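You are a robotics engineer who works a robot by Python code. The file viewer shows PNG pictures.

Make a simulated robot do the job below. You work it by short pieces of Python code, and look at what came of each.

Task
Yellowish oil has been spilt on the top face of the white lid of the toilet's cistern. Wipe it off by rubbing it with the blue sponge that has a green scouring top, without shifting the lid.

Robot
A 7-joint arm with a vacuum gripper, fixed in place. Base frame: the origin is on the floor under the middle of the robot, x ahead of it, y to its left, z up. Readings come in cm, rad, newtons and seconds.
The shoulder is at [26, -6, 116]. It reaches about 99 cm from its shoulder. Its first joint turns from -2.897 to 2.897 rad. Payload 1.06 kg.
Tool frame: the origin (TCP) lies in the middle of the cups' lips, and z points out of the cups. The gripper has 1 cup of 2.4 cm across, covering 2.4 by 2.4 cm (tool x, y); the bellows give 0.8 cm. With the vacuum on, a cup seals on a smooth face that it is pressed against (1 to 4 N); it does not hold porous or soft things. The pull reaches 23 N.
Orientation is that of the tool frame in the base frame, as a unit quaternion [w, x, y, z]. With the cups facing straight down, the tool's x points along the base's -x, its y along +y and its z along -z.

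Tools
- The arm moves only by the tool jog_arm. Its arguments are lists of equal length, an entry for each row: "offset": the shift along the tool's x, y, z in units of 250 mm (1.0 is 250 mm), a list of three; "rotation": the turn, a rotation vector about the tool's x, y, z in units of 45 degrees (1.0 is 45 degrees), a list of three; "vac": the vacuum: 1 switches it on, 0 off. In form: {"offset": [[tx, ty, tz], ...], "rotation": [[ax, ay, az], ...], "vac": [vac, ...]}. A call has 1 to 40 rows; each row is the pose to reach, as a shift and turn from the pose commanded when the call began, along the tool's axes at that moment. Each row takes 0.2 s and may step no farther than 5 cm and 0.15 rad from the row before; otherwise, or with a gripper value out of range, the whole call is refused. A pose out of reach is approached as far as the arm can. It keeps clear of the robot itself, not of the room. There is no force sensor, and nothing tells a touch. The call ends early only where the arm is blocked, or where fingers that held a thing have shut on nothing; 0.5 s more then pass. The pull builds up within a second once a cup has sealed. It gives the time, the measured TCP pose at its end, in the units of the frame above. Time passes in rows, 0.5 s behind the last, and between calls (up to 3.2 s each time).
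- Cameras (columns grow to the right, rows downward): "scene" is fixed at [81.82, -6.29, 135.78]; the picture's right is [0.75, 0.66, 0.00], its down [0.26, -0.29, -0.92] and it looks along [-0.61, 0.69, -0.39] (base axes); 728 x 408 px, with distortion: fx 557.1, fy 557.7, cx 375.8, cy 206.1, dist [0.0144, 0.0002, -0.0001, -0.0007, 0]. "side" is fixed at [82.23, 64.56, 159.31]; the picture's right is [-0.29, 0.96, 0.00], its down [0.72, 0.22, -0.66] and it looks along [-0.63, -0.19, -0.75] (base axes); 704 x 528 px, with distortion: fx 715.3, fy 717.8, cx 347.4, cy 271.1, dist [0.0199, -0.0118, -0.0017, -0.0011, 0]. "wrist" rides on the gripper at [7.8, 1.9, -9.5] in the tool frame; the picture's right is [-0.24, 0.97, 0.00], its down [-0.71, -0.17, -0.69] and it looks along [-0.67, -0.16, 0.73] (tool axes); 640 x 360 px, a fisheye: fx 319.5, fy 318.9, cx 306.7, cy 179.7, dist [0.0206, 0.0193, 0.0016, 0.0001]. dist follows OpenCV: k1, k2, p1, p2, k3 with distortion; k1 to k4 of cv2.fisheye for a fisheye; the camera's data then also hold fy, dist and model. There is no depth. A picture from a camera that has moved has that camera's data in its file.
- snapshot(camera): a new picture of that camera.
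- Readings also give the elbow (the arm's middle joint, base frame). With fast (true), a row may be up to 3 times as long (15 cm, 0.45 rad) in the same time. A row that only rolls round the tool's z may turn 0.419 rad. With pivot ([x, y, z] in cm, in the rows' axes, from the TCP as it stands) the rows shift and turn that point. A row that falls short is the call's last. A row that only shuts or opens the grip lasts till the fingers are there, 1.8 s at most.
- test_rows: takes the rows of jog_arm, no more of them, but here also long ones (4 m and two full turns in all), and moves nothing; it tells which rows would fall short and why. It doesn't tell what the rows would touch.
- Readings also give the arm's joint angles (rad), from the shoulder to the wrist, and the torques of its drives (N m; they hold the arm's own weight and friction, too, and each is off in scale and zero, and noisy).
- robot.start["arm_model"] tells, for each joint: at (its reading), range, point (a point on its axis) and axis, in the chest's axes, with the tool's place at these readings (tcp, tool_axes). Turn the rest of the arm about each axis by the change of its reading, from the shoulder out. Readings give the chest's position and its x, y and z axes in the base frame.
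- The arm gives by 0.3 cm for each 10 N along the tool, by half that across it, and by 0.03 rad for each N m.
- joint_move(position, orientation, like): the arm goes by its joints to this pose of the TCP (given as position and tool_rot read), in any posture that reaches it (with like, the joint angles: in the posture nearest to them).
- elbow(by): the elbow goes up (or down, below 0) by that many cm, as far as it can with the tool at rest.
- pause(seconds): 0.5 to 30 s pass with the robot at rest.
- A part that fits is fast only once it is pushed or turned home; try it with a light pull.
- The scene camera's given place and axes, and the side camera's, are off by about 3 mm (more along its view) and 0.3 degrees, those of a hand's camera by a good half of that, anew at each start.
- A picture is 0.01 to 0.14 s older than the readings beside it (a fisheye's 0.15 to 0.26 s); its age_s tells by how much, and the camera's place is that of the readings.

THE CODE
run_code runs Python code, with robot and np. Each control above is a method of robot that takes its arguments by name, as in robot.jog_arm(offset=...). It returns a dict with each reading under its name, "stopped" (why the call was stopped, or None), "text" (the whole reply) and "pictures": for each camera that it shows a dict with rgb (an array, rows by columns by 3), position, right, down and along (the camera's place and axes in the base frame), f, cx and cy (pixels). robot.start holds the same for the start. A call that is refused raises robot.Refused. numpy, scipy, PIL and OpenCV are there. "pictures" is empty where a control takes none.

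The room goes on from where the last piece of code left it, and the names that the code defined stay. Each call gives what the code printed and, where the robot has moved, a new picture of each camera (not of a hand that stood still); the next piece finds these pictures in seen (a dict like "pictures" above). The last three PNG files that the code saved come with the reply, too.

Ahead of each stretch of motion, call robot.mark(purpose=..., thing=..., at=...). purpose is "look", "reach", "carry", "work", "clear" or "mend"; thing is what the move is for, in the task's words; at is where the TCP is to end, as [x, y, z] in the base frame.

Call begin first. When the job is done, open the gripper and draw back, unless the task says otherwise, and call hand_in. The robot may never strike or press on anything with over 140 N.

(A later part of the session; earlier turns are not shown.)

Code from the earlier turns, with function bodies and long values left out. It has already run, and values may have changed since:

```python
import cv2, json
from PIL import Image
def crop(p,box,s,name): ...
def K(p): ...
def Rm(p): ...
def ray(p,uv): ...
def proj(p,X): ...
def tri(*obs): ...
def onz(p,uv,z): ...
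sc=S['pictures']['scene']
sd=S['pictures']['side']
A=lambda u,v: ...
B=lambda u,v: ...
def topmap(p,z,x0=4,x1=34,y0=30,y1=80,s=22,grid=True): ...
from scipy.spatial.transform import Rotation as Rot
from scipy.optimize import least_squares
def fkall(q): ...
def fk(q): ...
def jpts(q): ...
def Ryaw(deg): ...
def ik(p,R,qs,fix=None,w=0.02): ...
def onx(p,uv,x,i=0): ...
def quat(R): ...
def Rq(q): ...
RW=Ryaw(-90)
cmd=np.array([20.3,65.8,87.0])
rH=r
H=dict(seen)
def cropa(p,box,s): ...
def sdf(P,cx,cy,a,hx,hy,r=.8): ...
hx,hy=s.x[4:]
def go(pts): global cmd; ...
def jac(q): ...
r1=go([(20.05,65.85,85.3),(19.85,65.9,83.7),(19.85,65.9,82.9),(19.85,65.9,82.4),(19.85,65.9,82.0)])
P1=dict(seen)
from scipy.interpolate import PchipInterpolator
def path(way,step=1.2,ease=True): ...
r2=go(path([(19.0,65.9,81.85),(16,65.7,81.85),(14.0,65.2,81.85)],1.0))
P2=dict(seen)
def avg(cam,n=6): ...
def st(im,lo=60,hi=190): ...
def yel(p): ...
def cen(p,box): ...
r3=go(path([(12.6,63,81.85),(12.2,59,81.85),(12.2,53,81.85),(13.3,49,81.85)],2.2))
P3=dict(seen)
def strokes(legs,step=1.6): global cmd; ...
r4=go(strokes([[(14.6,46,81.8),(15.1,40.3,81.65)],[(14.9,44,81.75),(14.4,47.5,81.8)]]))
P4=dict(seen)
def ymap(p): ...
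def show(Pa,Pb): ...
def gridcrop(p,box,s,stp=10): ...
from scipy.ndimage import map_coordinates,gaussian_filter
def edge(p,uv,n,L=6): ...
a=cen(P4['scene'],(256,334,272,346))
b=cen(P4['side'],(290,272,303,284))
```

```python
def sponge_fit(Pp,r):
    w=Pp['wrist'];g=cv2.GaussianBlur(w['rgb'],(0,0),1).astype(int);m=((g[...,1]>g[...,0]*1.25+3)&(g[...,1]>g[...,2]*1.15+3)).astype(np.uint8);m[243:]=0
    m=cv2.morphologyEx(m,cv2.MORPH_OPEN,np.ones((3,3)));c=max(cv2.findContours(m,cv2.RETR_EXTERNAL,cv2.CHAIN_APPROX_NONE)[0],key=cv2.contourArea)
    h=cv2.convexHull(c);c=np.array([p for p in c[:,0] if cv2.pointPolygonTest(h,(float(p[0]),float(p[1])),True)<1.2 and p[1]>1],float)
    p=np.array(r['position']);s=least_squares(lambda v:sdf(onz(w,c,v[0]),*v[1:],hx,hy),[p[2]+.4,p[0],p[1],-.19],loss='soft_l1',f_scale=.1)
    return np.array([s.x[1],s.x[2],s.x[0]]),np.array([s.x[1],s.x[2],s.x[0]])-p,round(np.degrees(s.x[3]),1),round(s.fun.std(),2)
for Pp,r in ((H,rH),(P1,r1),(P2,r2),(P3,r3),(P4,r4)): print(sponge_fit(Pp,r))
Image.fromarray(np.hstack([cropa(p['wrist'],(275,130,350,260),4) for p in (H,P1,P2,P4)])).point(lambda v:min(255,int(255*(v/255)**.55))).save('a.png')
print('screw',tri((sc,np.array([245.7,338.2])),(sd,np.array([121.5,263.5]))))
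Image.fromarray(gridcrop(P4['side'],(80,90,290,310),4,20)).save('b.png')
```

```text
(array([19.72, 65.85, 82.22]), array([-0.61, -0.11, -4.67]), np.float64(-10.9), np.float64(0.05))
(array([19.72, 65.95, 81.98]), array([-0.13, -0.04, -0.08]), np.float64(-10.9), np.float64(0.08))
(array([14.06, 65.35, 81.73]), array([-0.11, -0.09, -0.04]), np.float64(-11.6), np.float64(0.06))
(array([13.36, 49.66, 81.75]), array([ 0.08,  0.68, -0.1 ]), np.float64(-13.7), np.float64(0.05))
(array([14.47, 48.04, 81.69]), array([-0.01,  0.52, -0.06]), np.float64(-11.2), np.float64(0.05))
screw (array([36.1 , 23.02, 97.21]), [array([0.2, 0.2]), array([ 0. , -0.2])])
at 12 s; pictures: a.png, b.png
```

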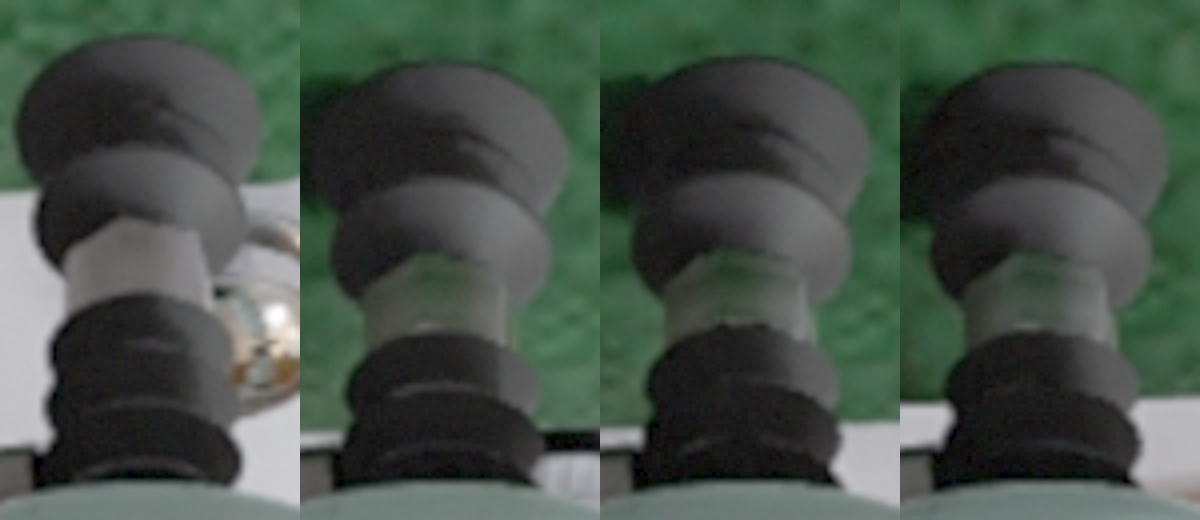

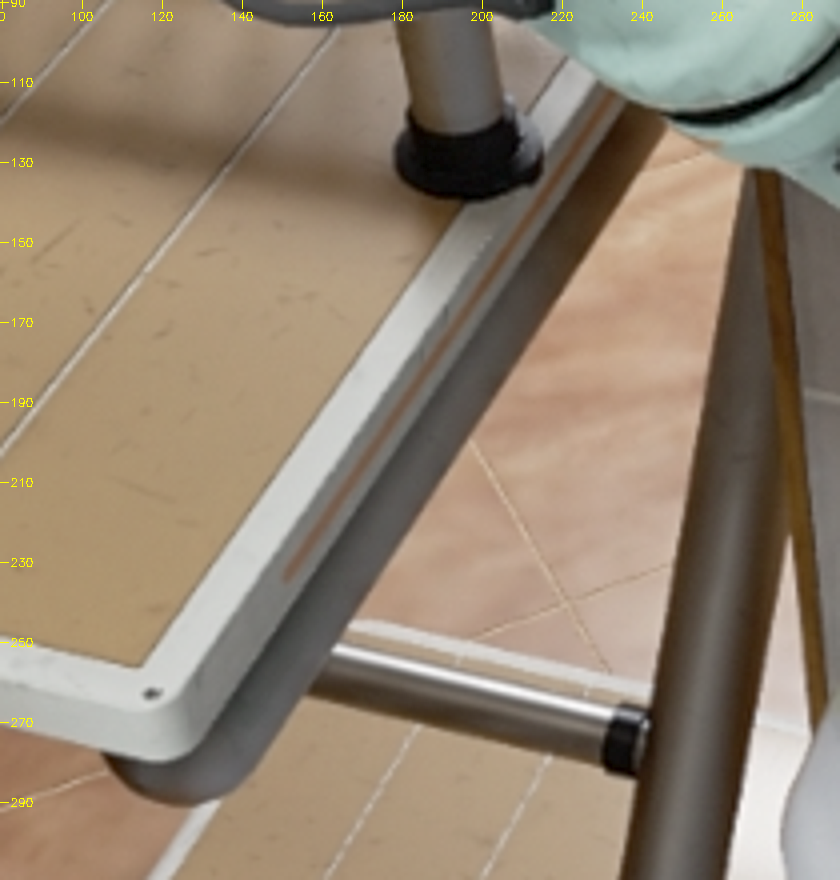

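```python
tilt=0.
def Rt(th): return Rot.from_euler('x',th,degrees=True).as_matrix()@RW
def rows(pts):
    pts=np.array(pts,float);Rc=Rt(tilt)
    return dict(offset=((pts[:,:3]-cmd)@Rc/25).tolist(),rotation=[(Rot.from_matrix(Rc.T@Rt(t)).as_rotvec()/(np.pi/4)).tolist() for t in pts[:,3]],vac=[0]*len(pts))
def go4(pts):
    global cmd,tilt
    r=robot.jog_arm(**rows(pts));cmd=np.array(pts[-1][:3],float);tilt=float(pts[-1][3]);print(r['stopped']);print(r['text']);return r
fz=PchipInterpolator([35.4,36.2,37,38,39.5,41,44,48],[80.8,81.05,81.25,81.45,81.62,81.68,81.73,81.8])
ft=PchipInterpolator([35.4,36.2,37,38,39.5,41,44,48],[16,16,12.5,8.5,3,0,0,0])
xy=[(14.5,46.7),(14.75,45.1),(15.0,43.5),(15.1,42),(15.1,40.9),(15.1,40.1),(15.1,39.5),(15.1,38.9),(15.05,38.3),(15.0,37.7),(14.95,37.1),(14.9,36.6),(14.95,36.25),(15.3,36.2),(15.7,36.35),(15.95,36.9),(16.05,37.7),(16.05,38.7),(16.0,39.9),(15.8,41.3),(15.4,42.9),(15.0,44.5),(14.7,46),(14.5,47),(14.4,47.5)]
ST=[(x,y,float(fz(y)),float(ft(y))) for x,y in xy]
q=np.array(r4['joint angles'])
for p in ST[::2]:
    q,e=ik(np.array(p[:3]),Rt(p[3]),q);P,Ax=jpts(q);w=P[5]
    print(np.array(p),q,'wrist',w,'cap',w+11.7*Ax[5],'cart',round(np.hypot(w[1]-23.8,w[2]-96.3),1),'box',np.array(p[:3])+Rt(p[3])@[-5.3,0,-10])
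print(robot.test_rows(**rows(ST))['text'])
```

```text
[14.5  46.7  81.78  0.  ] [-1.31  1.16  0.55  1.62  2.22 -0.64  0.79] wrist [ 14.5   46.7  101.58] cap [ 22.72  55.03 101.58] cart 23.5 box [14.5  41.4  91.78]
[15.   43.5  81.72  0.  ] [-1.31  1.12  0.52  1.72  2.18 -0.58  0.87] wrist [ 15.    43.5  101.52] cap [ 22.59  52.41 101.52] cart 20.4 box [15.   38.2  91.72]
[15.1  40.9  81.68  0.02] [-1.33  1.09  0.49  1.8   2.14 -0.52  0.93] wrist [ 15.1   40.89 101.48] cap [ 22.07  50.29 101.48] cart 17.9 box [15.1  35.6  91.68]
[15.1  39.5  81.62  3.  ] [-1.38  1.05  0.43  1.87  2.07 -0.43  1.05] wrist [ 15.1   38.46 101.39] cap [ 20.89  48.62 101.92] cart 15.5 box [15.1  33.68 91.33]
[15.05 38.3  81.49  7.32] [-1.51  0.99  0.31  1.93  1.94 -0.29  1.26] wrist [ 15.05  35.78 101.13] cap [ 18.63  46.83 102.55] cart 12.9 box [15.05 31.77 90.74]
[14.95 37.1  81.27 12.08] [-1.56  0.98  0.34  1.99  1.49 -0.31  1.77] wrist [ 14.95  32.96 100.63] cap [ 12.6   44.17 103.03] cart 10.1 box [14.95 29.82 89.94]
[14.95 36.25 81.06 15.97] [-1.5   1.01  0.47  2.06  1.2  -0.46  2.05] wrist [ 14.95  30.8  100.1 ] cap [  9.5   40.76 102.95] cart 8.0 box [14.95 28.4  89.22]
[15.7  36.35 81.09 15.77] [-1.49  1.01  0.46  2.06  1.19 -0.45  2.04] wrist [ 15.7   30.97 100.15] cap [ 10.37  40.99 102.98] cart 8.1 box [15.7  28.53 89.27]
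[16.05 37.7  81.4   9.66] [-1.35  1.05  0.53  1.96  1.58 -0.46  1.54] wrist [ 16.05  34.38 100.92] cap [ 16.45  45.91 102.88] cart 11.5 box [16.05 30.8  90.37]
[16.   39.9  81.64  1.92] [-1.21  1.15  0.67  1.84  1.87 -0.63  1.13] wrist [ 16.    39.24 101.43] cap [ 20.99  49.82 101.78] cart 16.3 box [16.   34.27 91.46]
[15.4  42.9  81.71  0.  ] [-1.19  1.2   0.71  1.72  1.96 -0.72  1.  ] wrist [ 15.4   42.9  101.51] cap [ 21.75  52.73 101.51] cart 19.8 box [15.4  37.6  91.71]
[14.7  46.   81.76  0.  ] [-1.21  1.24  0.73  1.62  2.   -0.77  0.92] wrist [ 14.7   46.   101.56] cap [ 21.78  55.31 101.56] cart 22.8 box [14.7  40.7  91.76]
[14.4  47.5  81.79  0.  ] [-1.21  1.26  0.74  1.57  2.02 -0.79  0.88] wrist [ 14.4   47.5  101.59] cap [ 21.82  56.55 101.59] cart 24.3 box [14.4  42.2  91.79]
every row is in reach
at 12 s; pictures: scene, wrist, side
```

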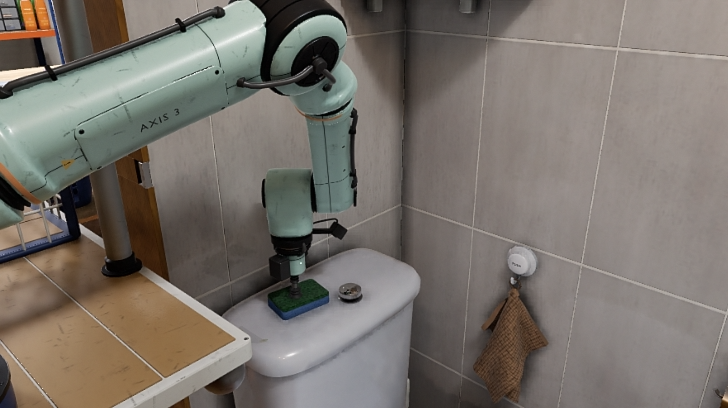

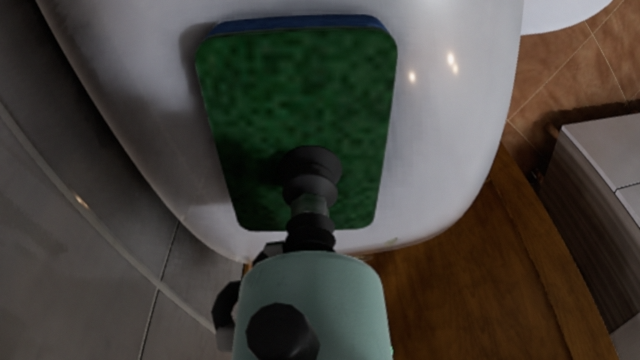

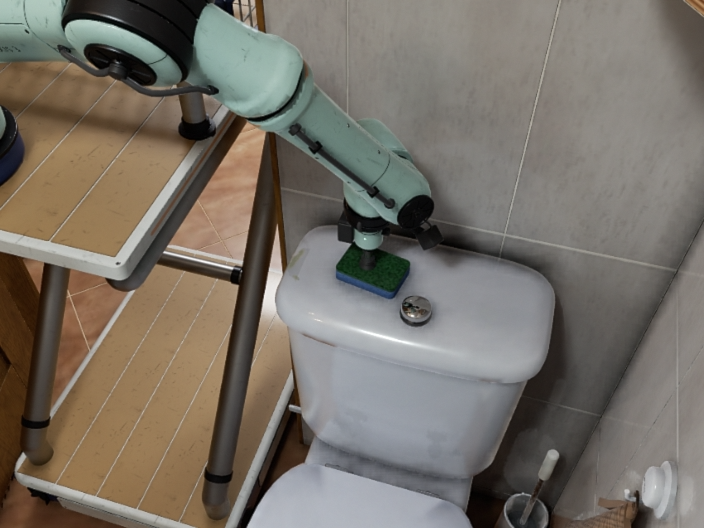

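```python
def capmin(q):
    P,Ax=jpts(q);c=P[5]+11.7*Ax[5];return c[0]-3.4*np.sqrt(1-Ax[5][0]**2)
for th in (10,12,14,16):
    out=[]
    for j3 in (.2,.3,.4,.5,.6):
        q,e=ik(np.array([14.95,36.2,81.05]),Rt(th),np.array([-1.5,1,j3,2,1.4,-.4,1.8]),fix=(2,j3));out.append(round(capmin(q),1))
    print(th,out)
q=np.array(r4['joint angles']);A_=np.array([(14.4,47.5,81.8,0)]+ST)
for i in range(14):
    for s in np.linspace(0,1,5)[1:]:
        p=A_[i]*(1-s)+A_[i+1]*s;q,e=ik(p[:3],Rt(p[3]),q)
    print(p,q,round(capmin(q),1))
```

```text
10 [np.float64(10.5), np.float64(10.3), np.float64(10.3), np.float64(10.4), np.float64(10.6)]
12 [np.float64(7.7), np.float64(8.2), np.float64(8.7), np.float64(9.1), np.float64(9.5)]
14 [np.float64(5.4), np.float64(6.4), np.float64(7.2), np.float64(7.8), np.float64(8.4)]
16 [np.float64(4.0), np.float64(5.0), np.float64(5.9), np.float64(6.7), np.float64(7.4)]
[14.5  46.7  81.78  0.  ] [-1.31  1.16  0.55  1.62  2.22 -0.64  0.79] 20.3
[14.75 45.1  81.75  0.  ] [-1.31  1.14  0.54  1.67  2.2  -0.61  0.83] 20.2
[15.   43.5  81.72  0.  ] [-1.31  1.12  0.52  1.72  2.18 -0.58  0.87] 20.0
[15.1 42.  81.7  0. ] [-1.32  1.1   0.51  1.77  2.16 -0.55  0.9 ] 19.7
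[15.1  40.9  81.68  0.02] [-1.33  1.09  0.49  1.8   2.14 -0.52  0.93] 19.3
[15.1  40.1  81.65  1.38] [-1.35  1.07  0.47  1.84  2.11 -0.48  0.99] 18.7
[15.1  39.5  81.62  3.  ] [-1.38  1.05  0.43  1.87  2.07 -0.43  1.05] 17.9
[15.1  38.9  81.57  4.94] [-1.43  1.02  0.38  1.9   2.01 -0.37  1.14] 16.9
[15.05 38.3  81.49  7.32] [-1.51  0.99  0.31  1.93  1.94 -0.29  1.26] 15.4
[15.   37.7  81.4   9.66] [-1.62  0.96  0.2   1.96  1.84 -0.2   1.43] 13.3
[14.95 37.1  81.27 12.08] [-1.89  0.94 -0.08  2.    1.74  0.    1.68] 10.3
[14.9  36.6  81.16 14.67] [-2.13  0.98 -0.38  2.04  1.98  0.24  1.56] 11.6
[14.95 36.25 81.06 15.97] [-2.2   1.   -0.46  2.07  2.07  0.31  1.51] 12.3
[15.3  36.2  81.05 16.  ] [-2.2   1.01 -0.47  2.08  2.07  0.32  1.5 ] 12.7
at 12 s; pictures: none, as the robot has not moved
```

```python
for tmax in (0,3,5):
    q=np.array(r4['joint angles'])
    for y in np.arange(47.5,35.1,-.25):
        q,e=ik(np.array([15,y,81.3]),Rt(tmax*np.clip((40-y)/4,0,1)),q)
    print(tmax,y,q,jpts(q)[0][3],round(capmin(q),1))
# check of that model against the last carry
q=np.array(r2['joint angles'])
for s in np.linspace(0,1,60): q,e=ik(np.array([14,65.2,81.85])*(1-s)+s*np.array([13.3,49,81.85]),RW,q)
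print(q,r3['joint angles'])
```

```text
0 35.25 [-1.4   1.03  0.41  1.96  2.05 -0.4   1.11] [ 30.74  31.14 134.17] 17.1
3 35.25 [-1.47  1.    0.35  1.98  1.98 -0.32  1.22] [ 28.46  30.84 135.19] 15.9
5 35.25 [-1.53  0.98  0.29  2.    1.93 -0.27  1.3 ] [ 26.5   30.56 135.87] 14.8
[-1.33  1.19  0.56  1.53  2.25 -0.69  0.75] [-1.332, 1.189, 0.565, 1.534, 2.251, -0.693, 0.754]
at 12 s; pictures: none, as the robot has not moved
```

```python
fz=PchipInterpolator([35.0,35.6,36.2,37,38,39.5,41,44,48,70],[80.88,81.08,81.22,81.38,81.5,81.62,81.68,81.73,81.8,81.85])
ft=PchipInterpolator([35,36,38,40.5,70],[5,5,3,0,0])
mk=lambda xy:[(x,y,float(fz(y)),float(ft(y))) for x,y in xy]
OUT=mk([(14.5,46.7),(14.75,45.1),(15.0,43.5),(15.1,42),(15.15,40.9),(15.2,40.1),(15.2,39.5),(15.2,38.9),(15.2,38.3),(15.15,37.7),(15.1,37.1),(15.05,36.6),(15.0,36.15),(15.0,35.85)])
robot.mark(purpose='work',thing='oil on the cistern lid',at=list(OUT[-1][:3]))
r5=go4(OUT)
```

```text
None
clock: 14.9
position: [15.03, 35.99, 81.22]
tool_rot: [-0.029, 0.708, 0.705, 0.028]
joint angles: [-1.504, 0.988, 0.309, 1.977, 1.965, -0.286, 1.248]
joint torques: [-2.33, -28.54, 3.2, -1.05, 0.19, 0.31, -0.05]
elbow: [27.24, 30.88, 135.54]
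joints allow a turn about the tool's z of: [2.618, -4.363]
chest position: [26.07, 0.04, 115.96]
chest axes: [[1.0, 0.0, -0.0007], [0.0, 1.0, -0.0008], [0.0007, 0.0008, 1.0]]
at 15 s; pictures: scene, wrist, side
```

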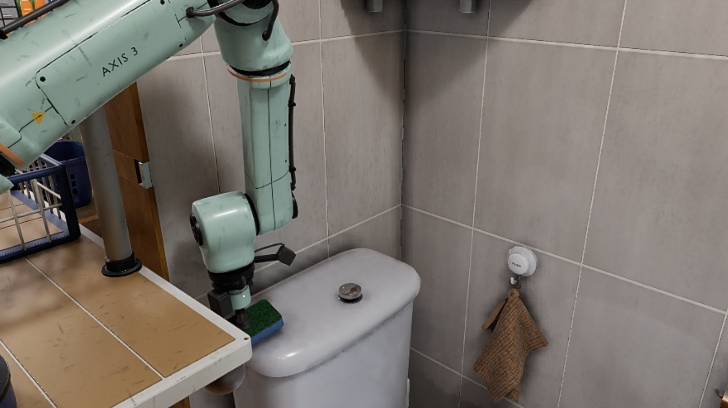

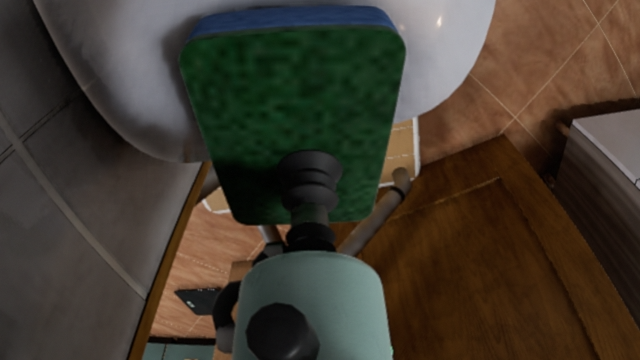

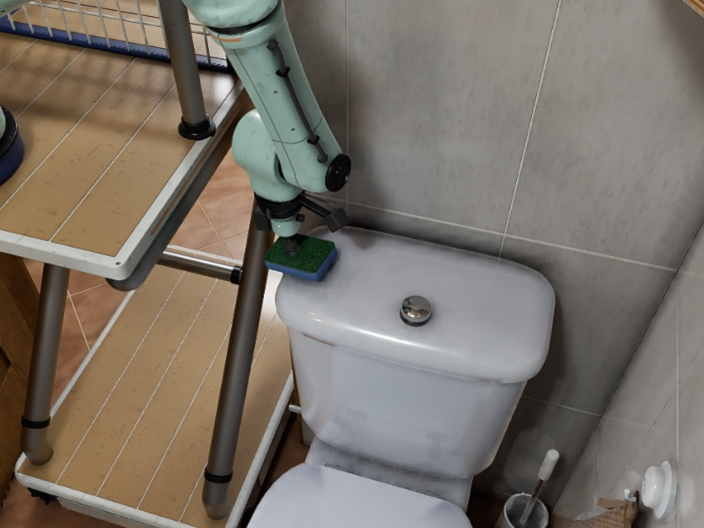

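```python
P5=dict(seen)
def outline(w):
    g=cv2.GaussianBlur(w['rgb'],(0,0),1).astype(int);m=((g[...,1]>g[...,0]*1.25+3)&(g[...,1]>g[...,2]*1.15+3)).astype(np.uint8);m[243:]=0
    m=cv2.morphologyEx(m,cv2.MORPH_OPEN,np.ones((3,3)));c=max(cv2.findContours(m,cv2.RETR_EXTERNAL,cv2.CHAIN_APPROX_NONE)[0],key=cv2.contourArea)
    h=cv2.convexHull(c);return np.array([p for p in c[:,0] if cv2.pointPolygonTest(h,(float(p[0]),float(p[1])),True)<1.2 and p[1]>1],float)
def fit6(Pp,r):
    w=Pp['wrist'];d=ray(w,outline(w));p=np.array(r['position'])
    def res(v):
        R=Rot.from_euler('zxy',v[3:]).as_matrix();n=R[:,2];t=((v[:3]-w['position'])@n)/(d@n);L=(w['position']+d*t[:,None]-v[:3])@R
        return sdf(L,0,0,0,hx-.1,hy-.1)
    s=least_squares(res,np.r_[p,-.19,0,0],loss='soft_l1',f_scale=.1);return s.x[:3],s.x[:3]-p,np.degrees(s.x[3:]),round(s.fun.std(),3)
for Pp,r in ((H,rH),(P1,r1),(P4,r4),(P5,r5)): print(fit6(Pp,r))
Image.fromarray(np.hstack([cropa(P5['side'],(250,200,370,310),5),cropa(P5['scene'],(200,270,320,380),5)])).save('a.png')
```

```text
(array([19.78, 66.02, 82.53]), array([-0.55,  0.06, -4.36]), array([-10.86,  -1.17,   0.14]), np.float64(0.029))
(array([19.74, 66.11, 82.15]), array([-0.11,  0.12,  0.09]), array([-10.82,  -1.62,  -0.74]), np.float64(0.042))
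(array([14.5 , 48.22, 81.93]), array([0.02, 0.7 , 0.18]), array([-11.02,  -0.58,  -1.02]), np.float64(0.034))
(array([14.92, 37.01, 82.07]), array([-0.11,  1.02,  0.85]), array([-12.06,  11.93,   0.21]), np.float64(0.026))
at 15 s; pictures: a.png
```

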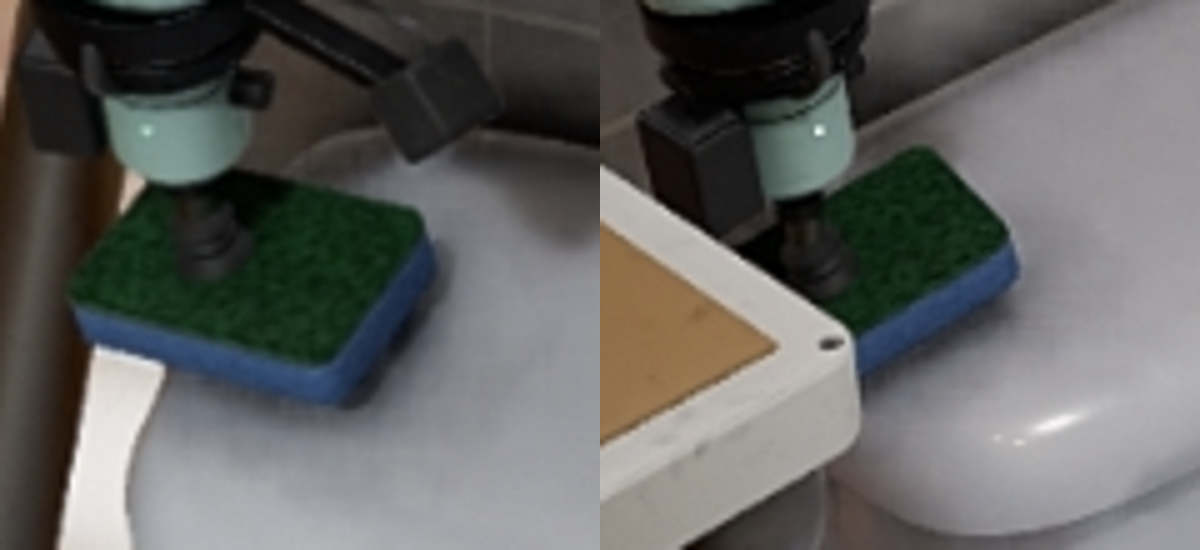

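```python
fz=PchipInterpolator([35.0,35.4,35.85,36.5,37.2,38,39.5,41,44,48,70],[80.82,80.97,81.14,81.38,81.52,81.6,81.66,81.7,81.74,81.8,81.85])
BK=mk([(15.0,35.6),(15.15,35.35),(15.5,35.3),(15.85,35.5),(16.05,35.95),(16.15,36.6),(16.15,37.4),(16.1,38.4),(16.0,39.7),(15.8,41.2),(15.4,42.9),(15.0,44.5),(14.7,46),(14.5,47),(14.4,47.5)])
robot.mark(purpose='work',thing='oil on the cistern lid',at=list(BK[-1][:3]))
r6=go4(BK)
```

```text
None
clock: 18.4
position: [14.4, 47.65, 81.77]
tool_rot: [-0.001, 0.707, 0.707, 0.0]
joint angles: [-1.311, 1.168, 0.559, 1.59, 2.229, -0.66, 0.775]
joint torques: [0.03, -35.34, 4.45, -5.84, 0.33, 0.06, -0.15]
elbow: [34.1, 32.67, 129.18]
joints allow a turn about the tool's z of: [2.618, -3.84]
chest position: [26.07, 0.06, 115.96]
chest axes: [[1.0, 0.0, -0.0007], [0.0, 1.0, -0.0009], [0.0007, 0.0009, 1.0]]
at 18 s; pictures: scene, wrist, side
```

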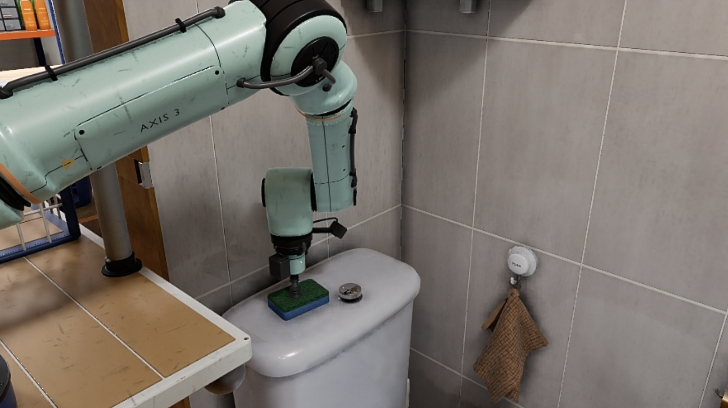

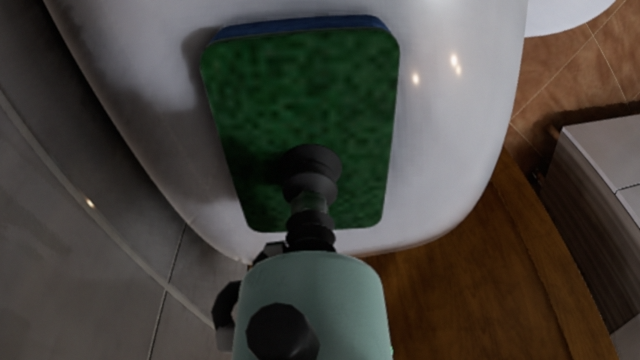

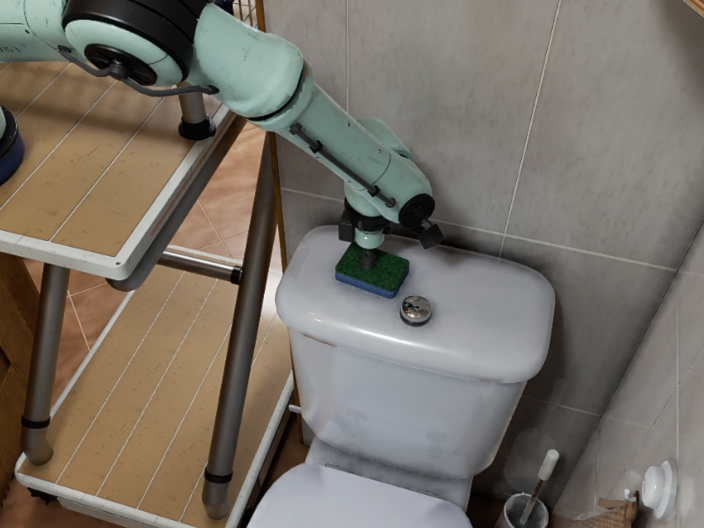

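```python
P6=dict(seen);print(fit6(P6,r6))
P6a={c:avg(c,6) for c in ('side','scene')}
show(P4,P6a)
Image.fromarray(np.hstack([st(topmap(p['side'],80.3,8,24,33.5,41.5,50),90,180) for p in (P3,P4,P6a)])).save('c.png')
```

```text
(array([14.6 , 48.15, 81.95]), array([0.2 , 0.5 , 0.18]), array([-8.72, -0.64, -0.47]), np.float64(0.032))
at 18 s; pictures: a.png, b.png, c.png
```

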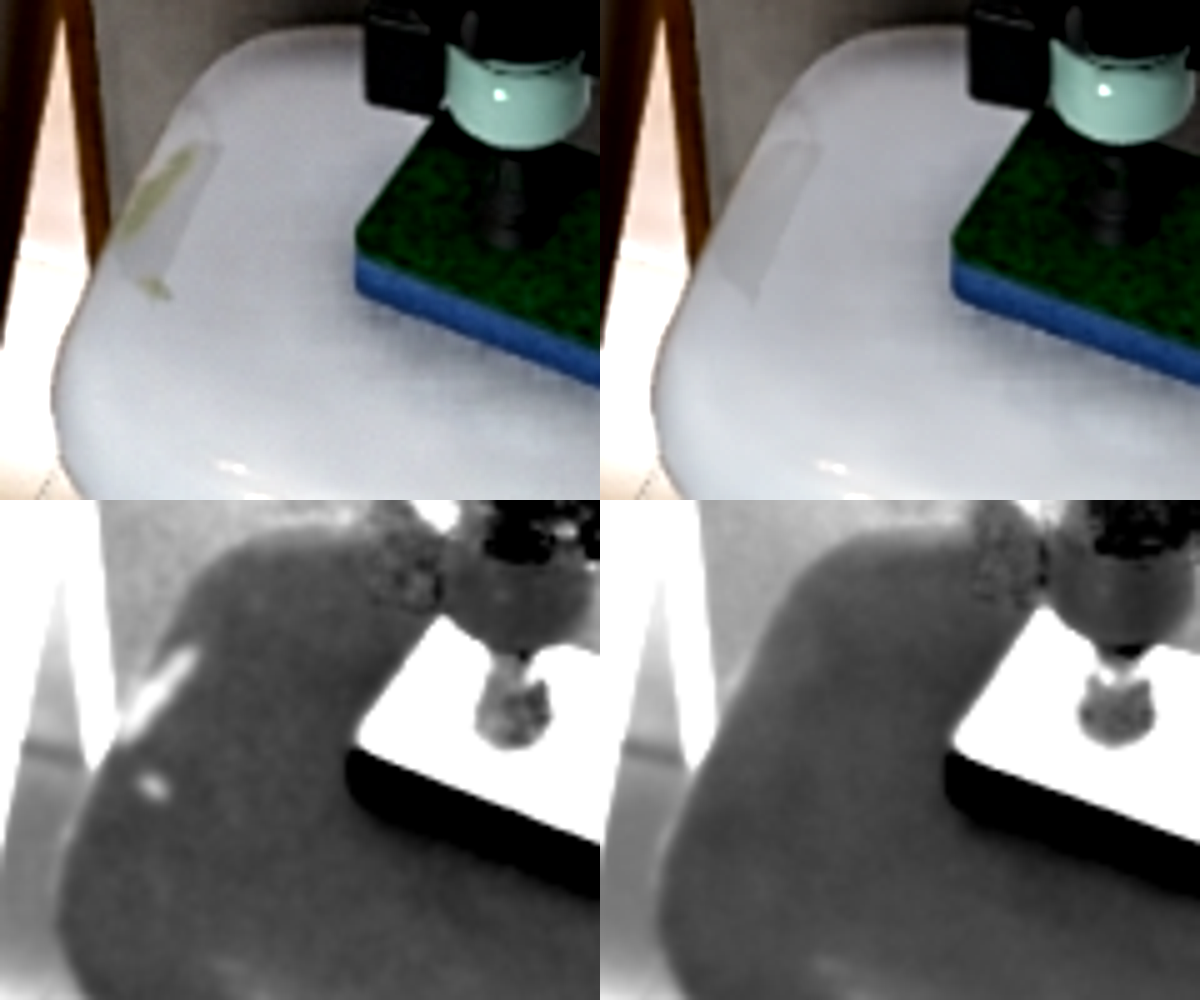

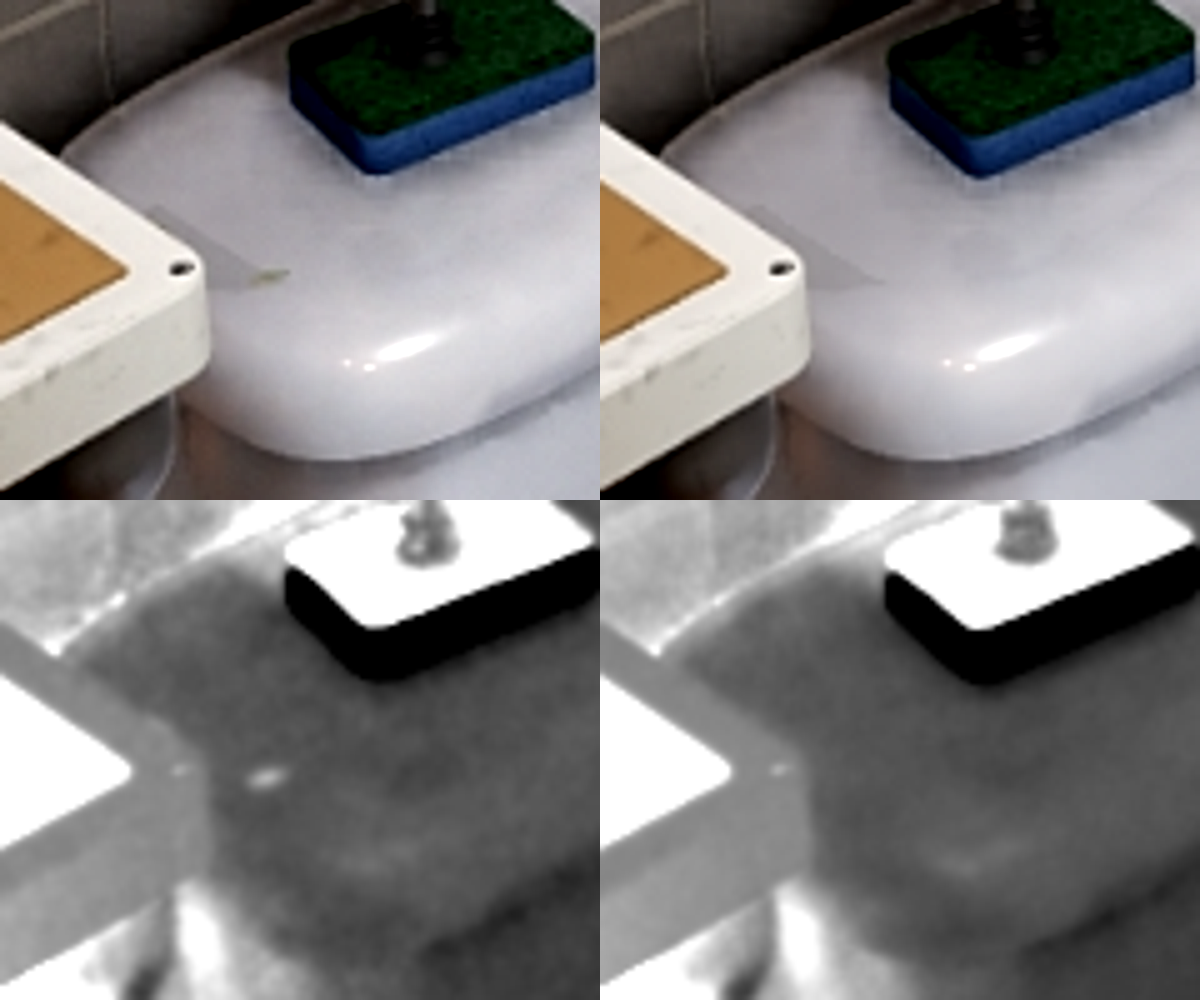

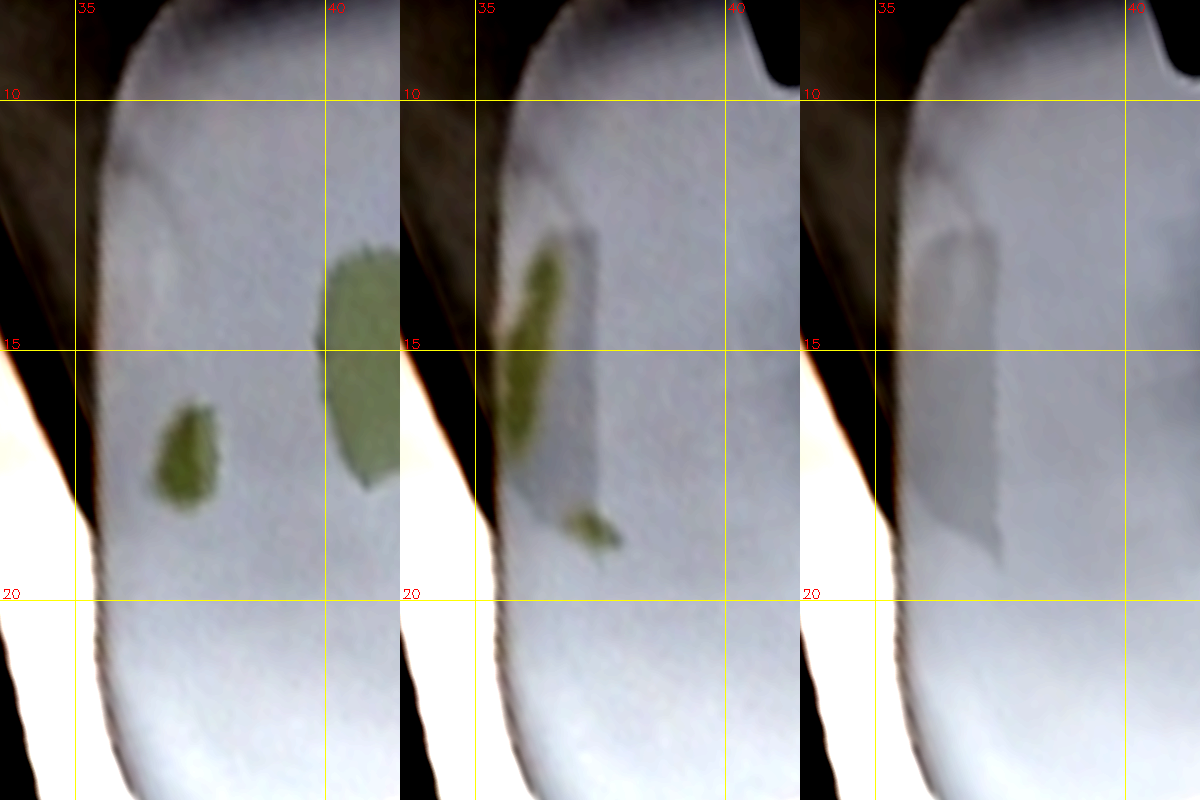

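```python
for nm,p in (('P3',P3),('P4',P4),('P6',P6a)):
    t=topmap(p['side'],80.3,14,16,35.6,39.6,5,grid=False).astype(float).mean(0)
    print(nm,'G',np.round(t[:,1]/t[12:16,1].mean(),2));print(nm,'B',np.round(t[:,2]/t[12:16,2].mean(),2))
def hp(im,k=9,s=10):
    a=cv2.GaussianBlur(im.astype(np.float32),(0,0),.8);return np.clip(128+k*(a-cv2.medianBlur(im,31).astype(np.float32)),0,255).astype(np.uint8)
def hpp(p):
    q=dict(p);q['rgb']=hp(p['rgb']);return q
Image.fromarray(np.vstack([cropa(hpp(P5['wrist']),(20,0,540,190),2),cropa(hpp(avg('wrist',4)),(20,0,540,280),2)])).save('a.png')
Image.fromarray(np.hstack([cropa(hpp(p['side']),(265,215,425,345),4) for p in (P2,P5)])).save('b.png')
Image.fromarray(st(cropa(P3['wrist'],(320,160,450,275),8),70,170)).save('c.png')
```

```text
P3 G [0.97 0.97 0.98 0.98 1.   1.   1.   1.   1.   1.   1.   1.   1.   1.
 1.   1.   1.   1.   1.   1.  ]
P3 B [0.95 0.96 0.97 0.98 0.99 0.99 1.   0.99 1.   1.   1.   1.01 1.   1.
 1.   1.   1.   1.   1.   1.  ]
P4 G [0.85 0.81 0.81 0.83 0.89 0.92 0.93 0.92 0.93 0.99 1.   1.   1.01 1.
 1.   1.   1.   0.99 1.   0.99]
P4 B [0.75 0.69 0.68 0.72 0.81 0.88 0.92 0.91 0.92 0.99 1.   1.   1.   1.
 1.   1.   1.   1.   1.   1.  ]
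P6 G [0.92 0.91 0.93 0.94 0.95 0.95 0.95 0.95 0.95 1.   1.   1.   1.   1.
 1.   1.   0.99 1.   0.99 0.99]
P6 B [0.89 0.89 0.91 0.92 0.93 0.94 0.94 0.94 0.95 0.99 1.   1.   1.   1.
 1.   1.   1.   1.   0.99 0.99]
at 18 s; pictures: a.png, b.png, c.png
```

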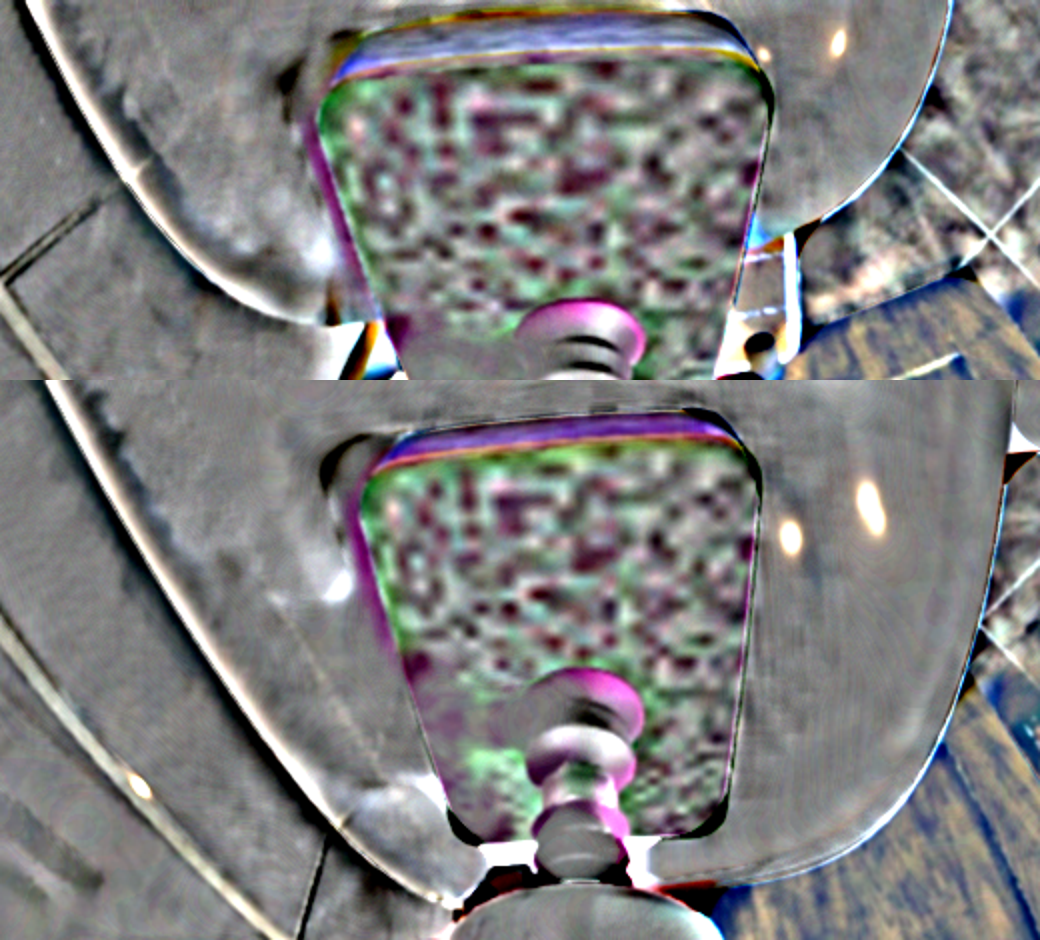

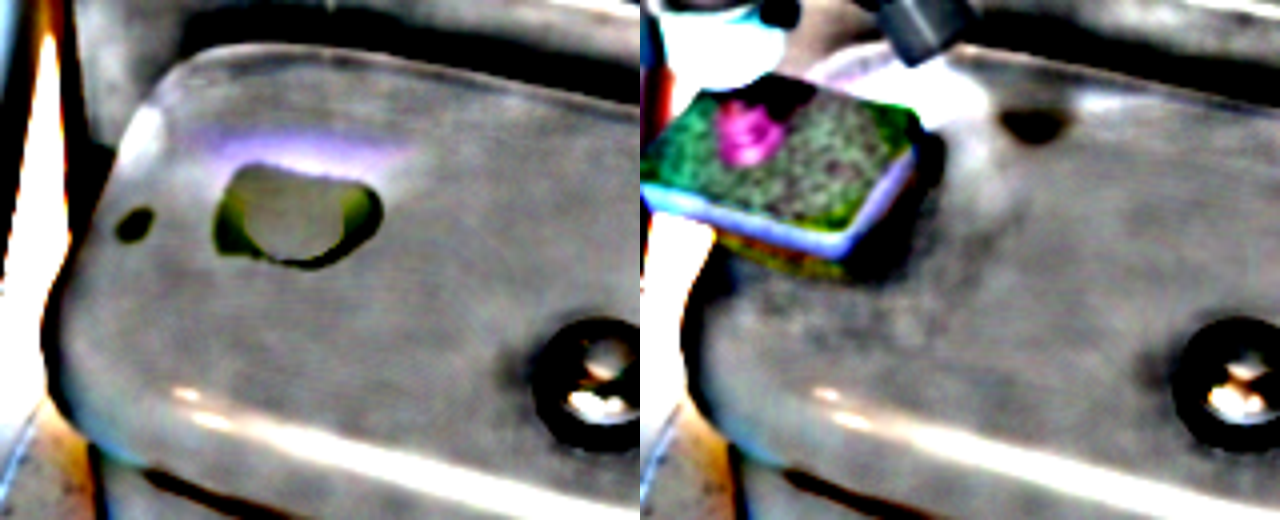

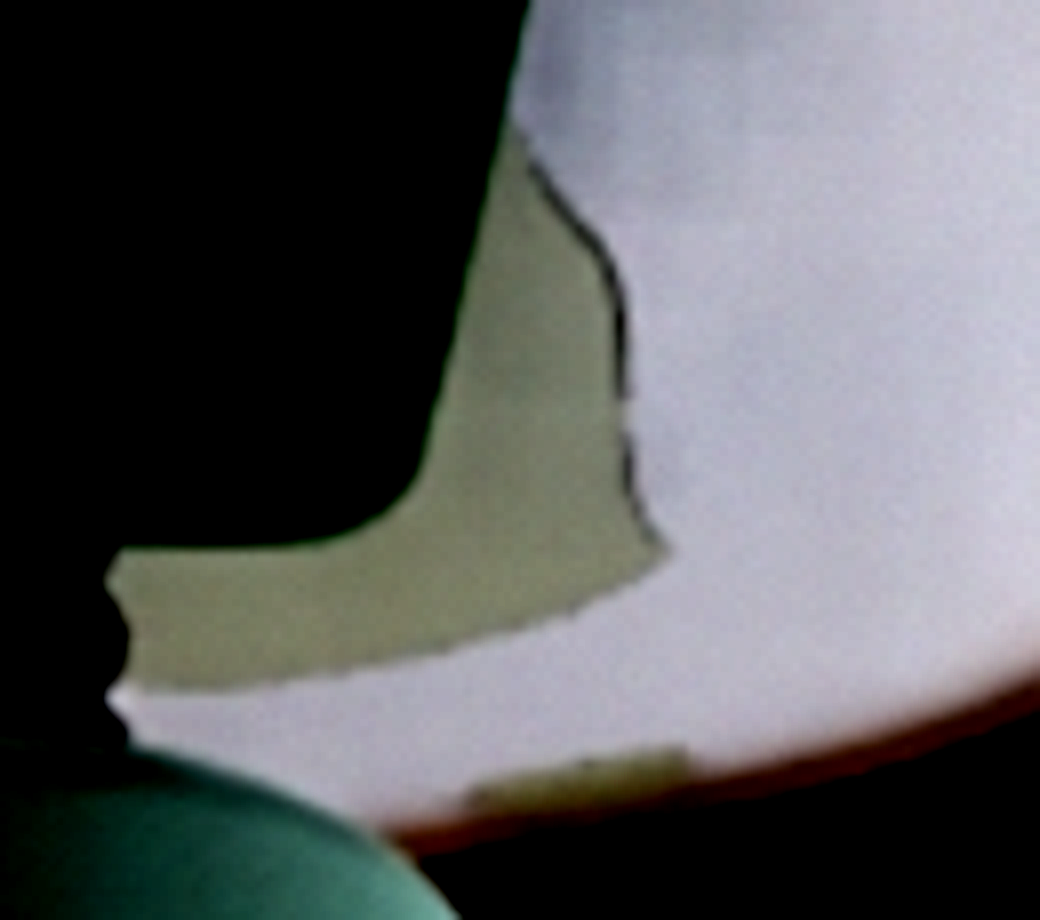

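```python
def loops(rxs,n=19,ytop=(47.5,46.0,47.5),ylo=36.1,xc=15.1,xend=14.4):
    N=n*len(rxs);t=np.arange(1,N+1)/n;ph=2*np.pi*t
    rx=np.interp(t,np.arange(len(rxs)*2)*.5+.25,np.repeat(rxs,2));yt=np.interp(t,np.arange(len(ytop)),ytop)
    y=ylo+(yt-ylo)*(1+np.cos(ph))/2
    x=xc-rx*np.sin(ph)+(cmd[0]-xc)*np.clip(1-t/.25,0,1)+(xend-xc)*np.clip(1-(t[-1]-t)/.25,0,1)
    return mk(zip(x,y))
L=loops([2.7,1.3])
print(np.array(L)[::3]);print('button gap',min(float(sdf(np.array([[19.6,56.0]]),p[0]+.2,p[1]+.8,-.17,hx,hy)[0]-2.2) for p in L))
q=np.array(r6['joint angles']);prev=np.r_[cmd,0];ex=[];cm=[]
for p in np.array(L):
    for s in (.33,.67,1):
        u=prev*(1-s)+p*s;q,e=ik(u[:3],Rt(u[3]),q)
    prev=p;ex.append(jpts(q)[0][3][0]);cm.append(capmin(q))
print(min(ex),min(cm))
assert min(ex)>22 and min(cm)>9
robot.mark(purpose='work',thing='oil on the cistern lid',at=[float(v) for v in L[-1][:3]])
r7=go4(L)
```

```text
[[13.67 47.11 81.79  0.  ]
 [12.37 43.   81.73  0.  ]
 [13.11 37.85 81.59  3.17]
 [15.54 36.17 81.27  4.97]
 [17.57 39.2  81.65  1.23]
 [17.14 43.94 81.74  0.  ]
 [15.1  46.   81.77  0.  ]
 [13.8  43.94 81.74  0.  ]
 [13.91 39.2  81.65  1.23]
 [14.89 36.17 81.27  4.97]
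 [16.06 37.85 81.59  3.17]
 [16.25 43.   81.73  0.  ]
 [14.97 47.11 81.79  0.  ]]
button gap 1.7086386572222807
27.276006161859723 14.504441954882589
None
clock: 26.2
position: [14.42, 47.47, 81.85]
tool_rot: [-0.002, 0.706, 0.708, -0.002]
joint angles: [-1.307, 1.169, 0.56, 1.593, 2.225, -0.661, 0.773]
joint torques: [-0.56, -35.7, 5.13, -4.46, 0.37, 0.24, -0.03]
elbow: [34.26, 32.65, 129.3]
joints allow a turn about the tool's z of: [2.618, -3.84]
chest position: [26.08, 0.06, 115.96]
chest axes: [[1.0, -0.0001, -0.0007], [0.0001, 1.0, -0.0009], [0.0007, 0.0009, 1.0]]
at 26 s; pictures: scene, wrist, side
```

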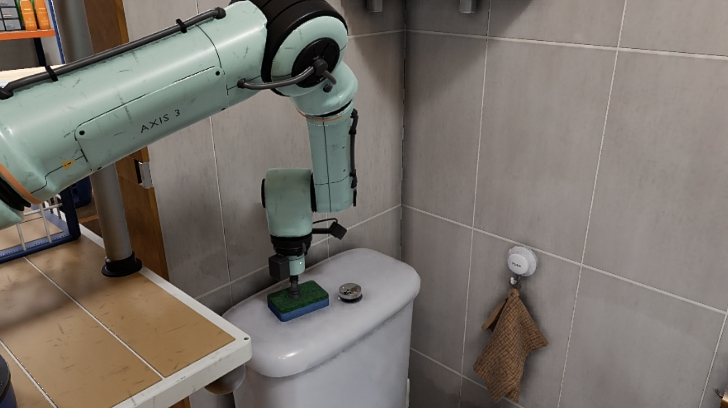

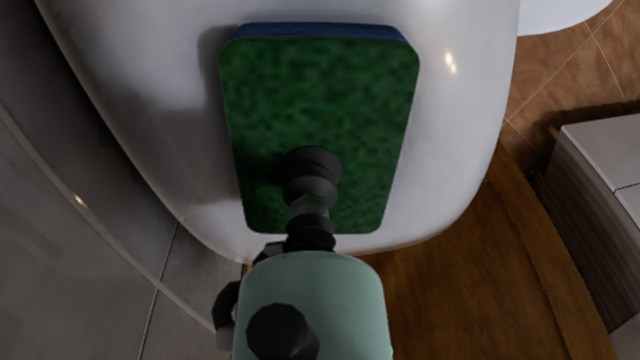

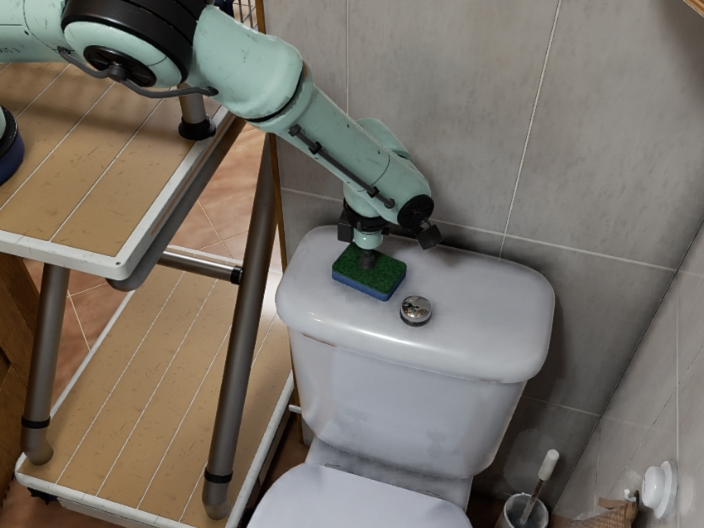

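```python
P7=dict(seen);print(fit6(P7,r7))
P7a={c:avg(c,6) for c in ('side','scene')}
show(P6a,P7a)
Image.fromarray(np.hstack([st(topmap(p['side'],80.3,8,24,33.5,41.5,50),90,180) for p in (P3,P6a,P7a)])).save('c.png')
def prof(ps):
  for nm,p in ps:
    t=topmap(p['side'],80.3,14,16,35.6,38.8,5,grid=False).astype(float).mean(0)
    print(nm,'G',np.round(100*t[:,1]/t[12:16,1].mean(),1));print(nm,'B',np.round(100*t[:,2]/t[12:16,2].mean(),1))
np.set_printoptions(linewidth=160)
prof((('P3',P3),('P6',P6a),('P7',P7a)))
```

```text
(array([14.75, 47.67, 81.9 ]), array([0.33, 0.2 , 0.05]), array([-14.24,  -0.74,   0.03]), np.float64(0.027))
P3 G [ 96.9  97.   98.   98.4  99.6  99.5 100.  100.  100.4 100.2 100.4 100.1 100.  100.  100. ]
P3 B [ 94.4  95.4  96.9  97.6  99.   99.   99.4  99.3  99.7  99.6 100.3 100.5 100.2  99.9  99.9]
P6 G [ 91.8  91.4  92.5  93.5  94.5  94.6  95.1  95.1  95.1  99.6 100.3 100.  100.2  99.9  99.9]
P6 B [ 88.5  89.3  90.8  92.   93.2  93.6  93.8  94.1  94.6  99.3 100.3 100.1 100.1 100.2  99.7]
P7 G [ 93.8  93.7  94.9  95.8  96.5  96.9  97.1  97.4  97.3 100.1 100.2 100.3 100.1 100.   99.9]
P7 B [ 91.1  92.3  93.5  95.   95.8  96.6  96.7  96.9  97.3  99.9 100.1 100.  100.3 100.1  99.7]
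at 26 s; pictures: a.png, b.png, c.png
```

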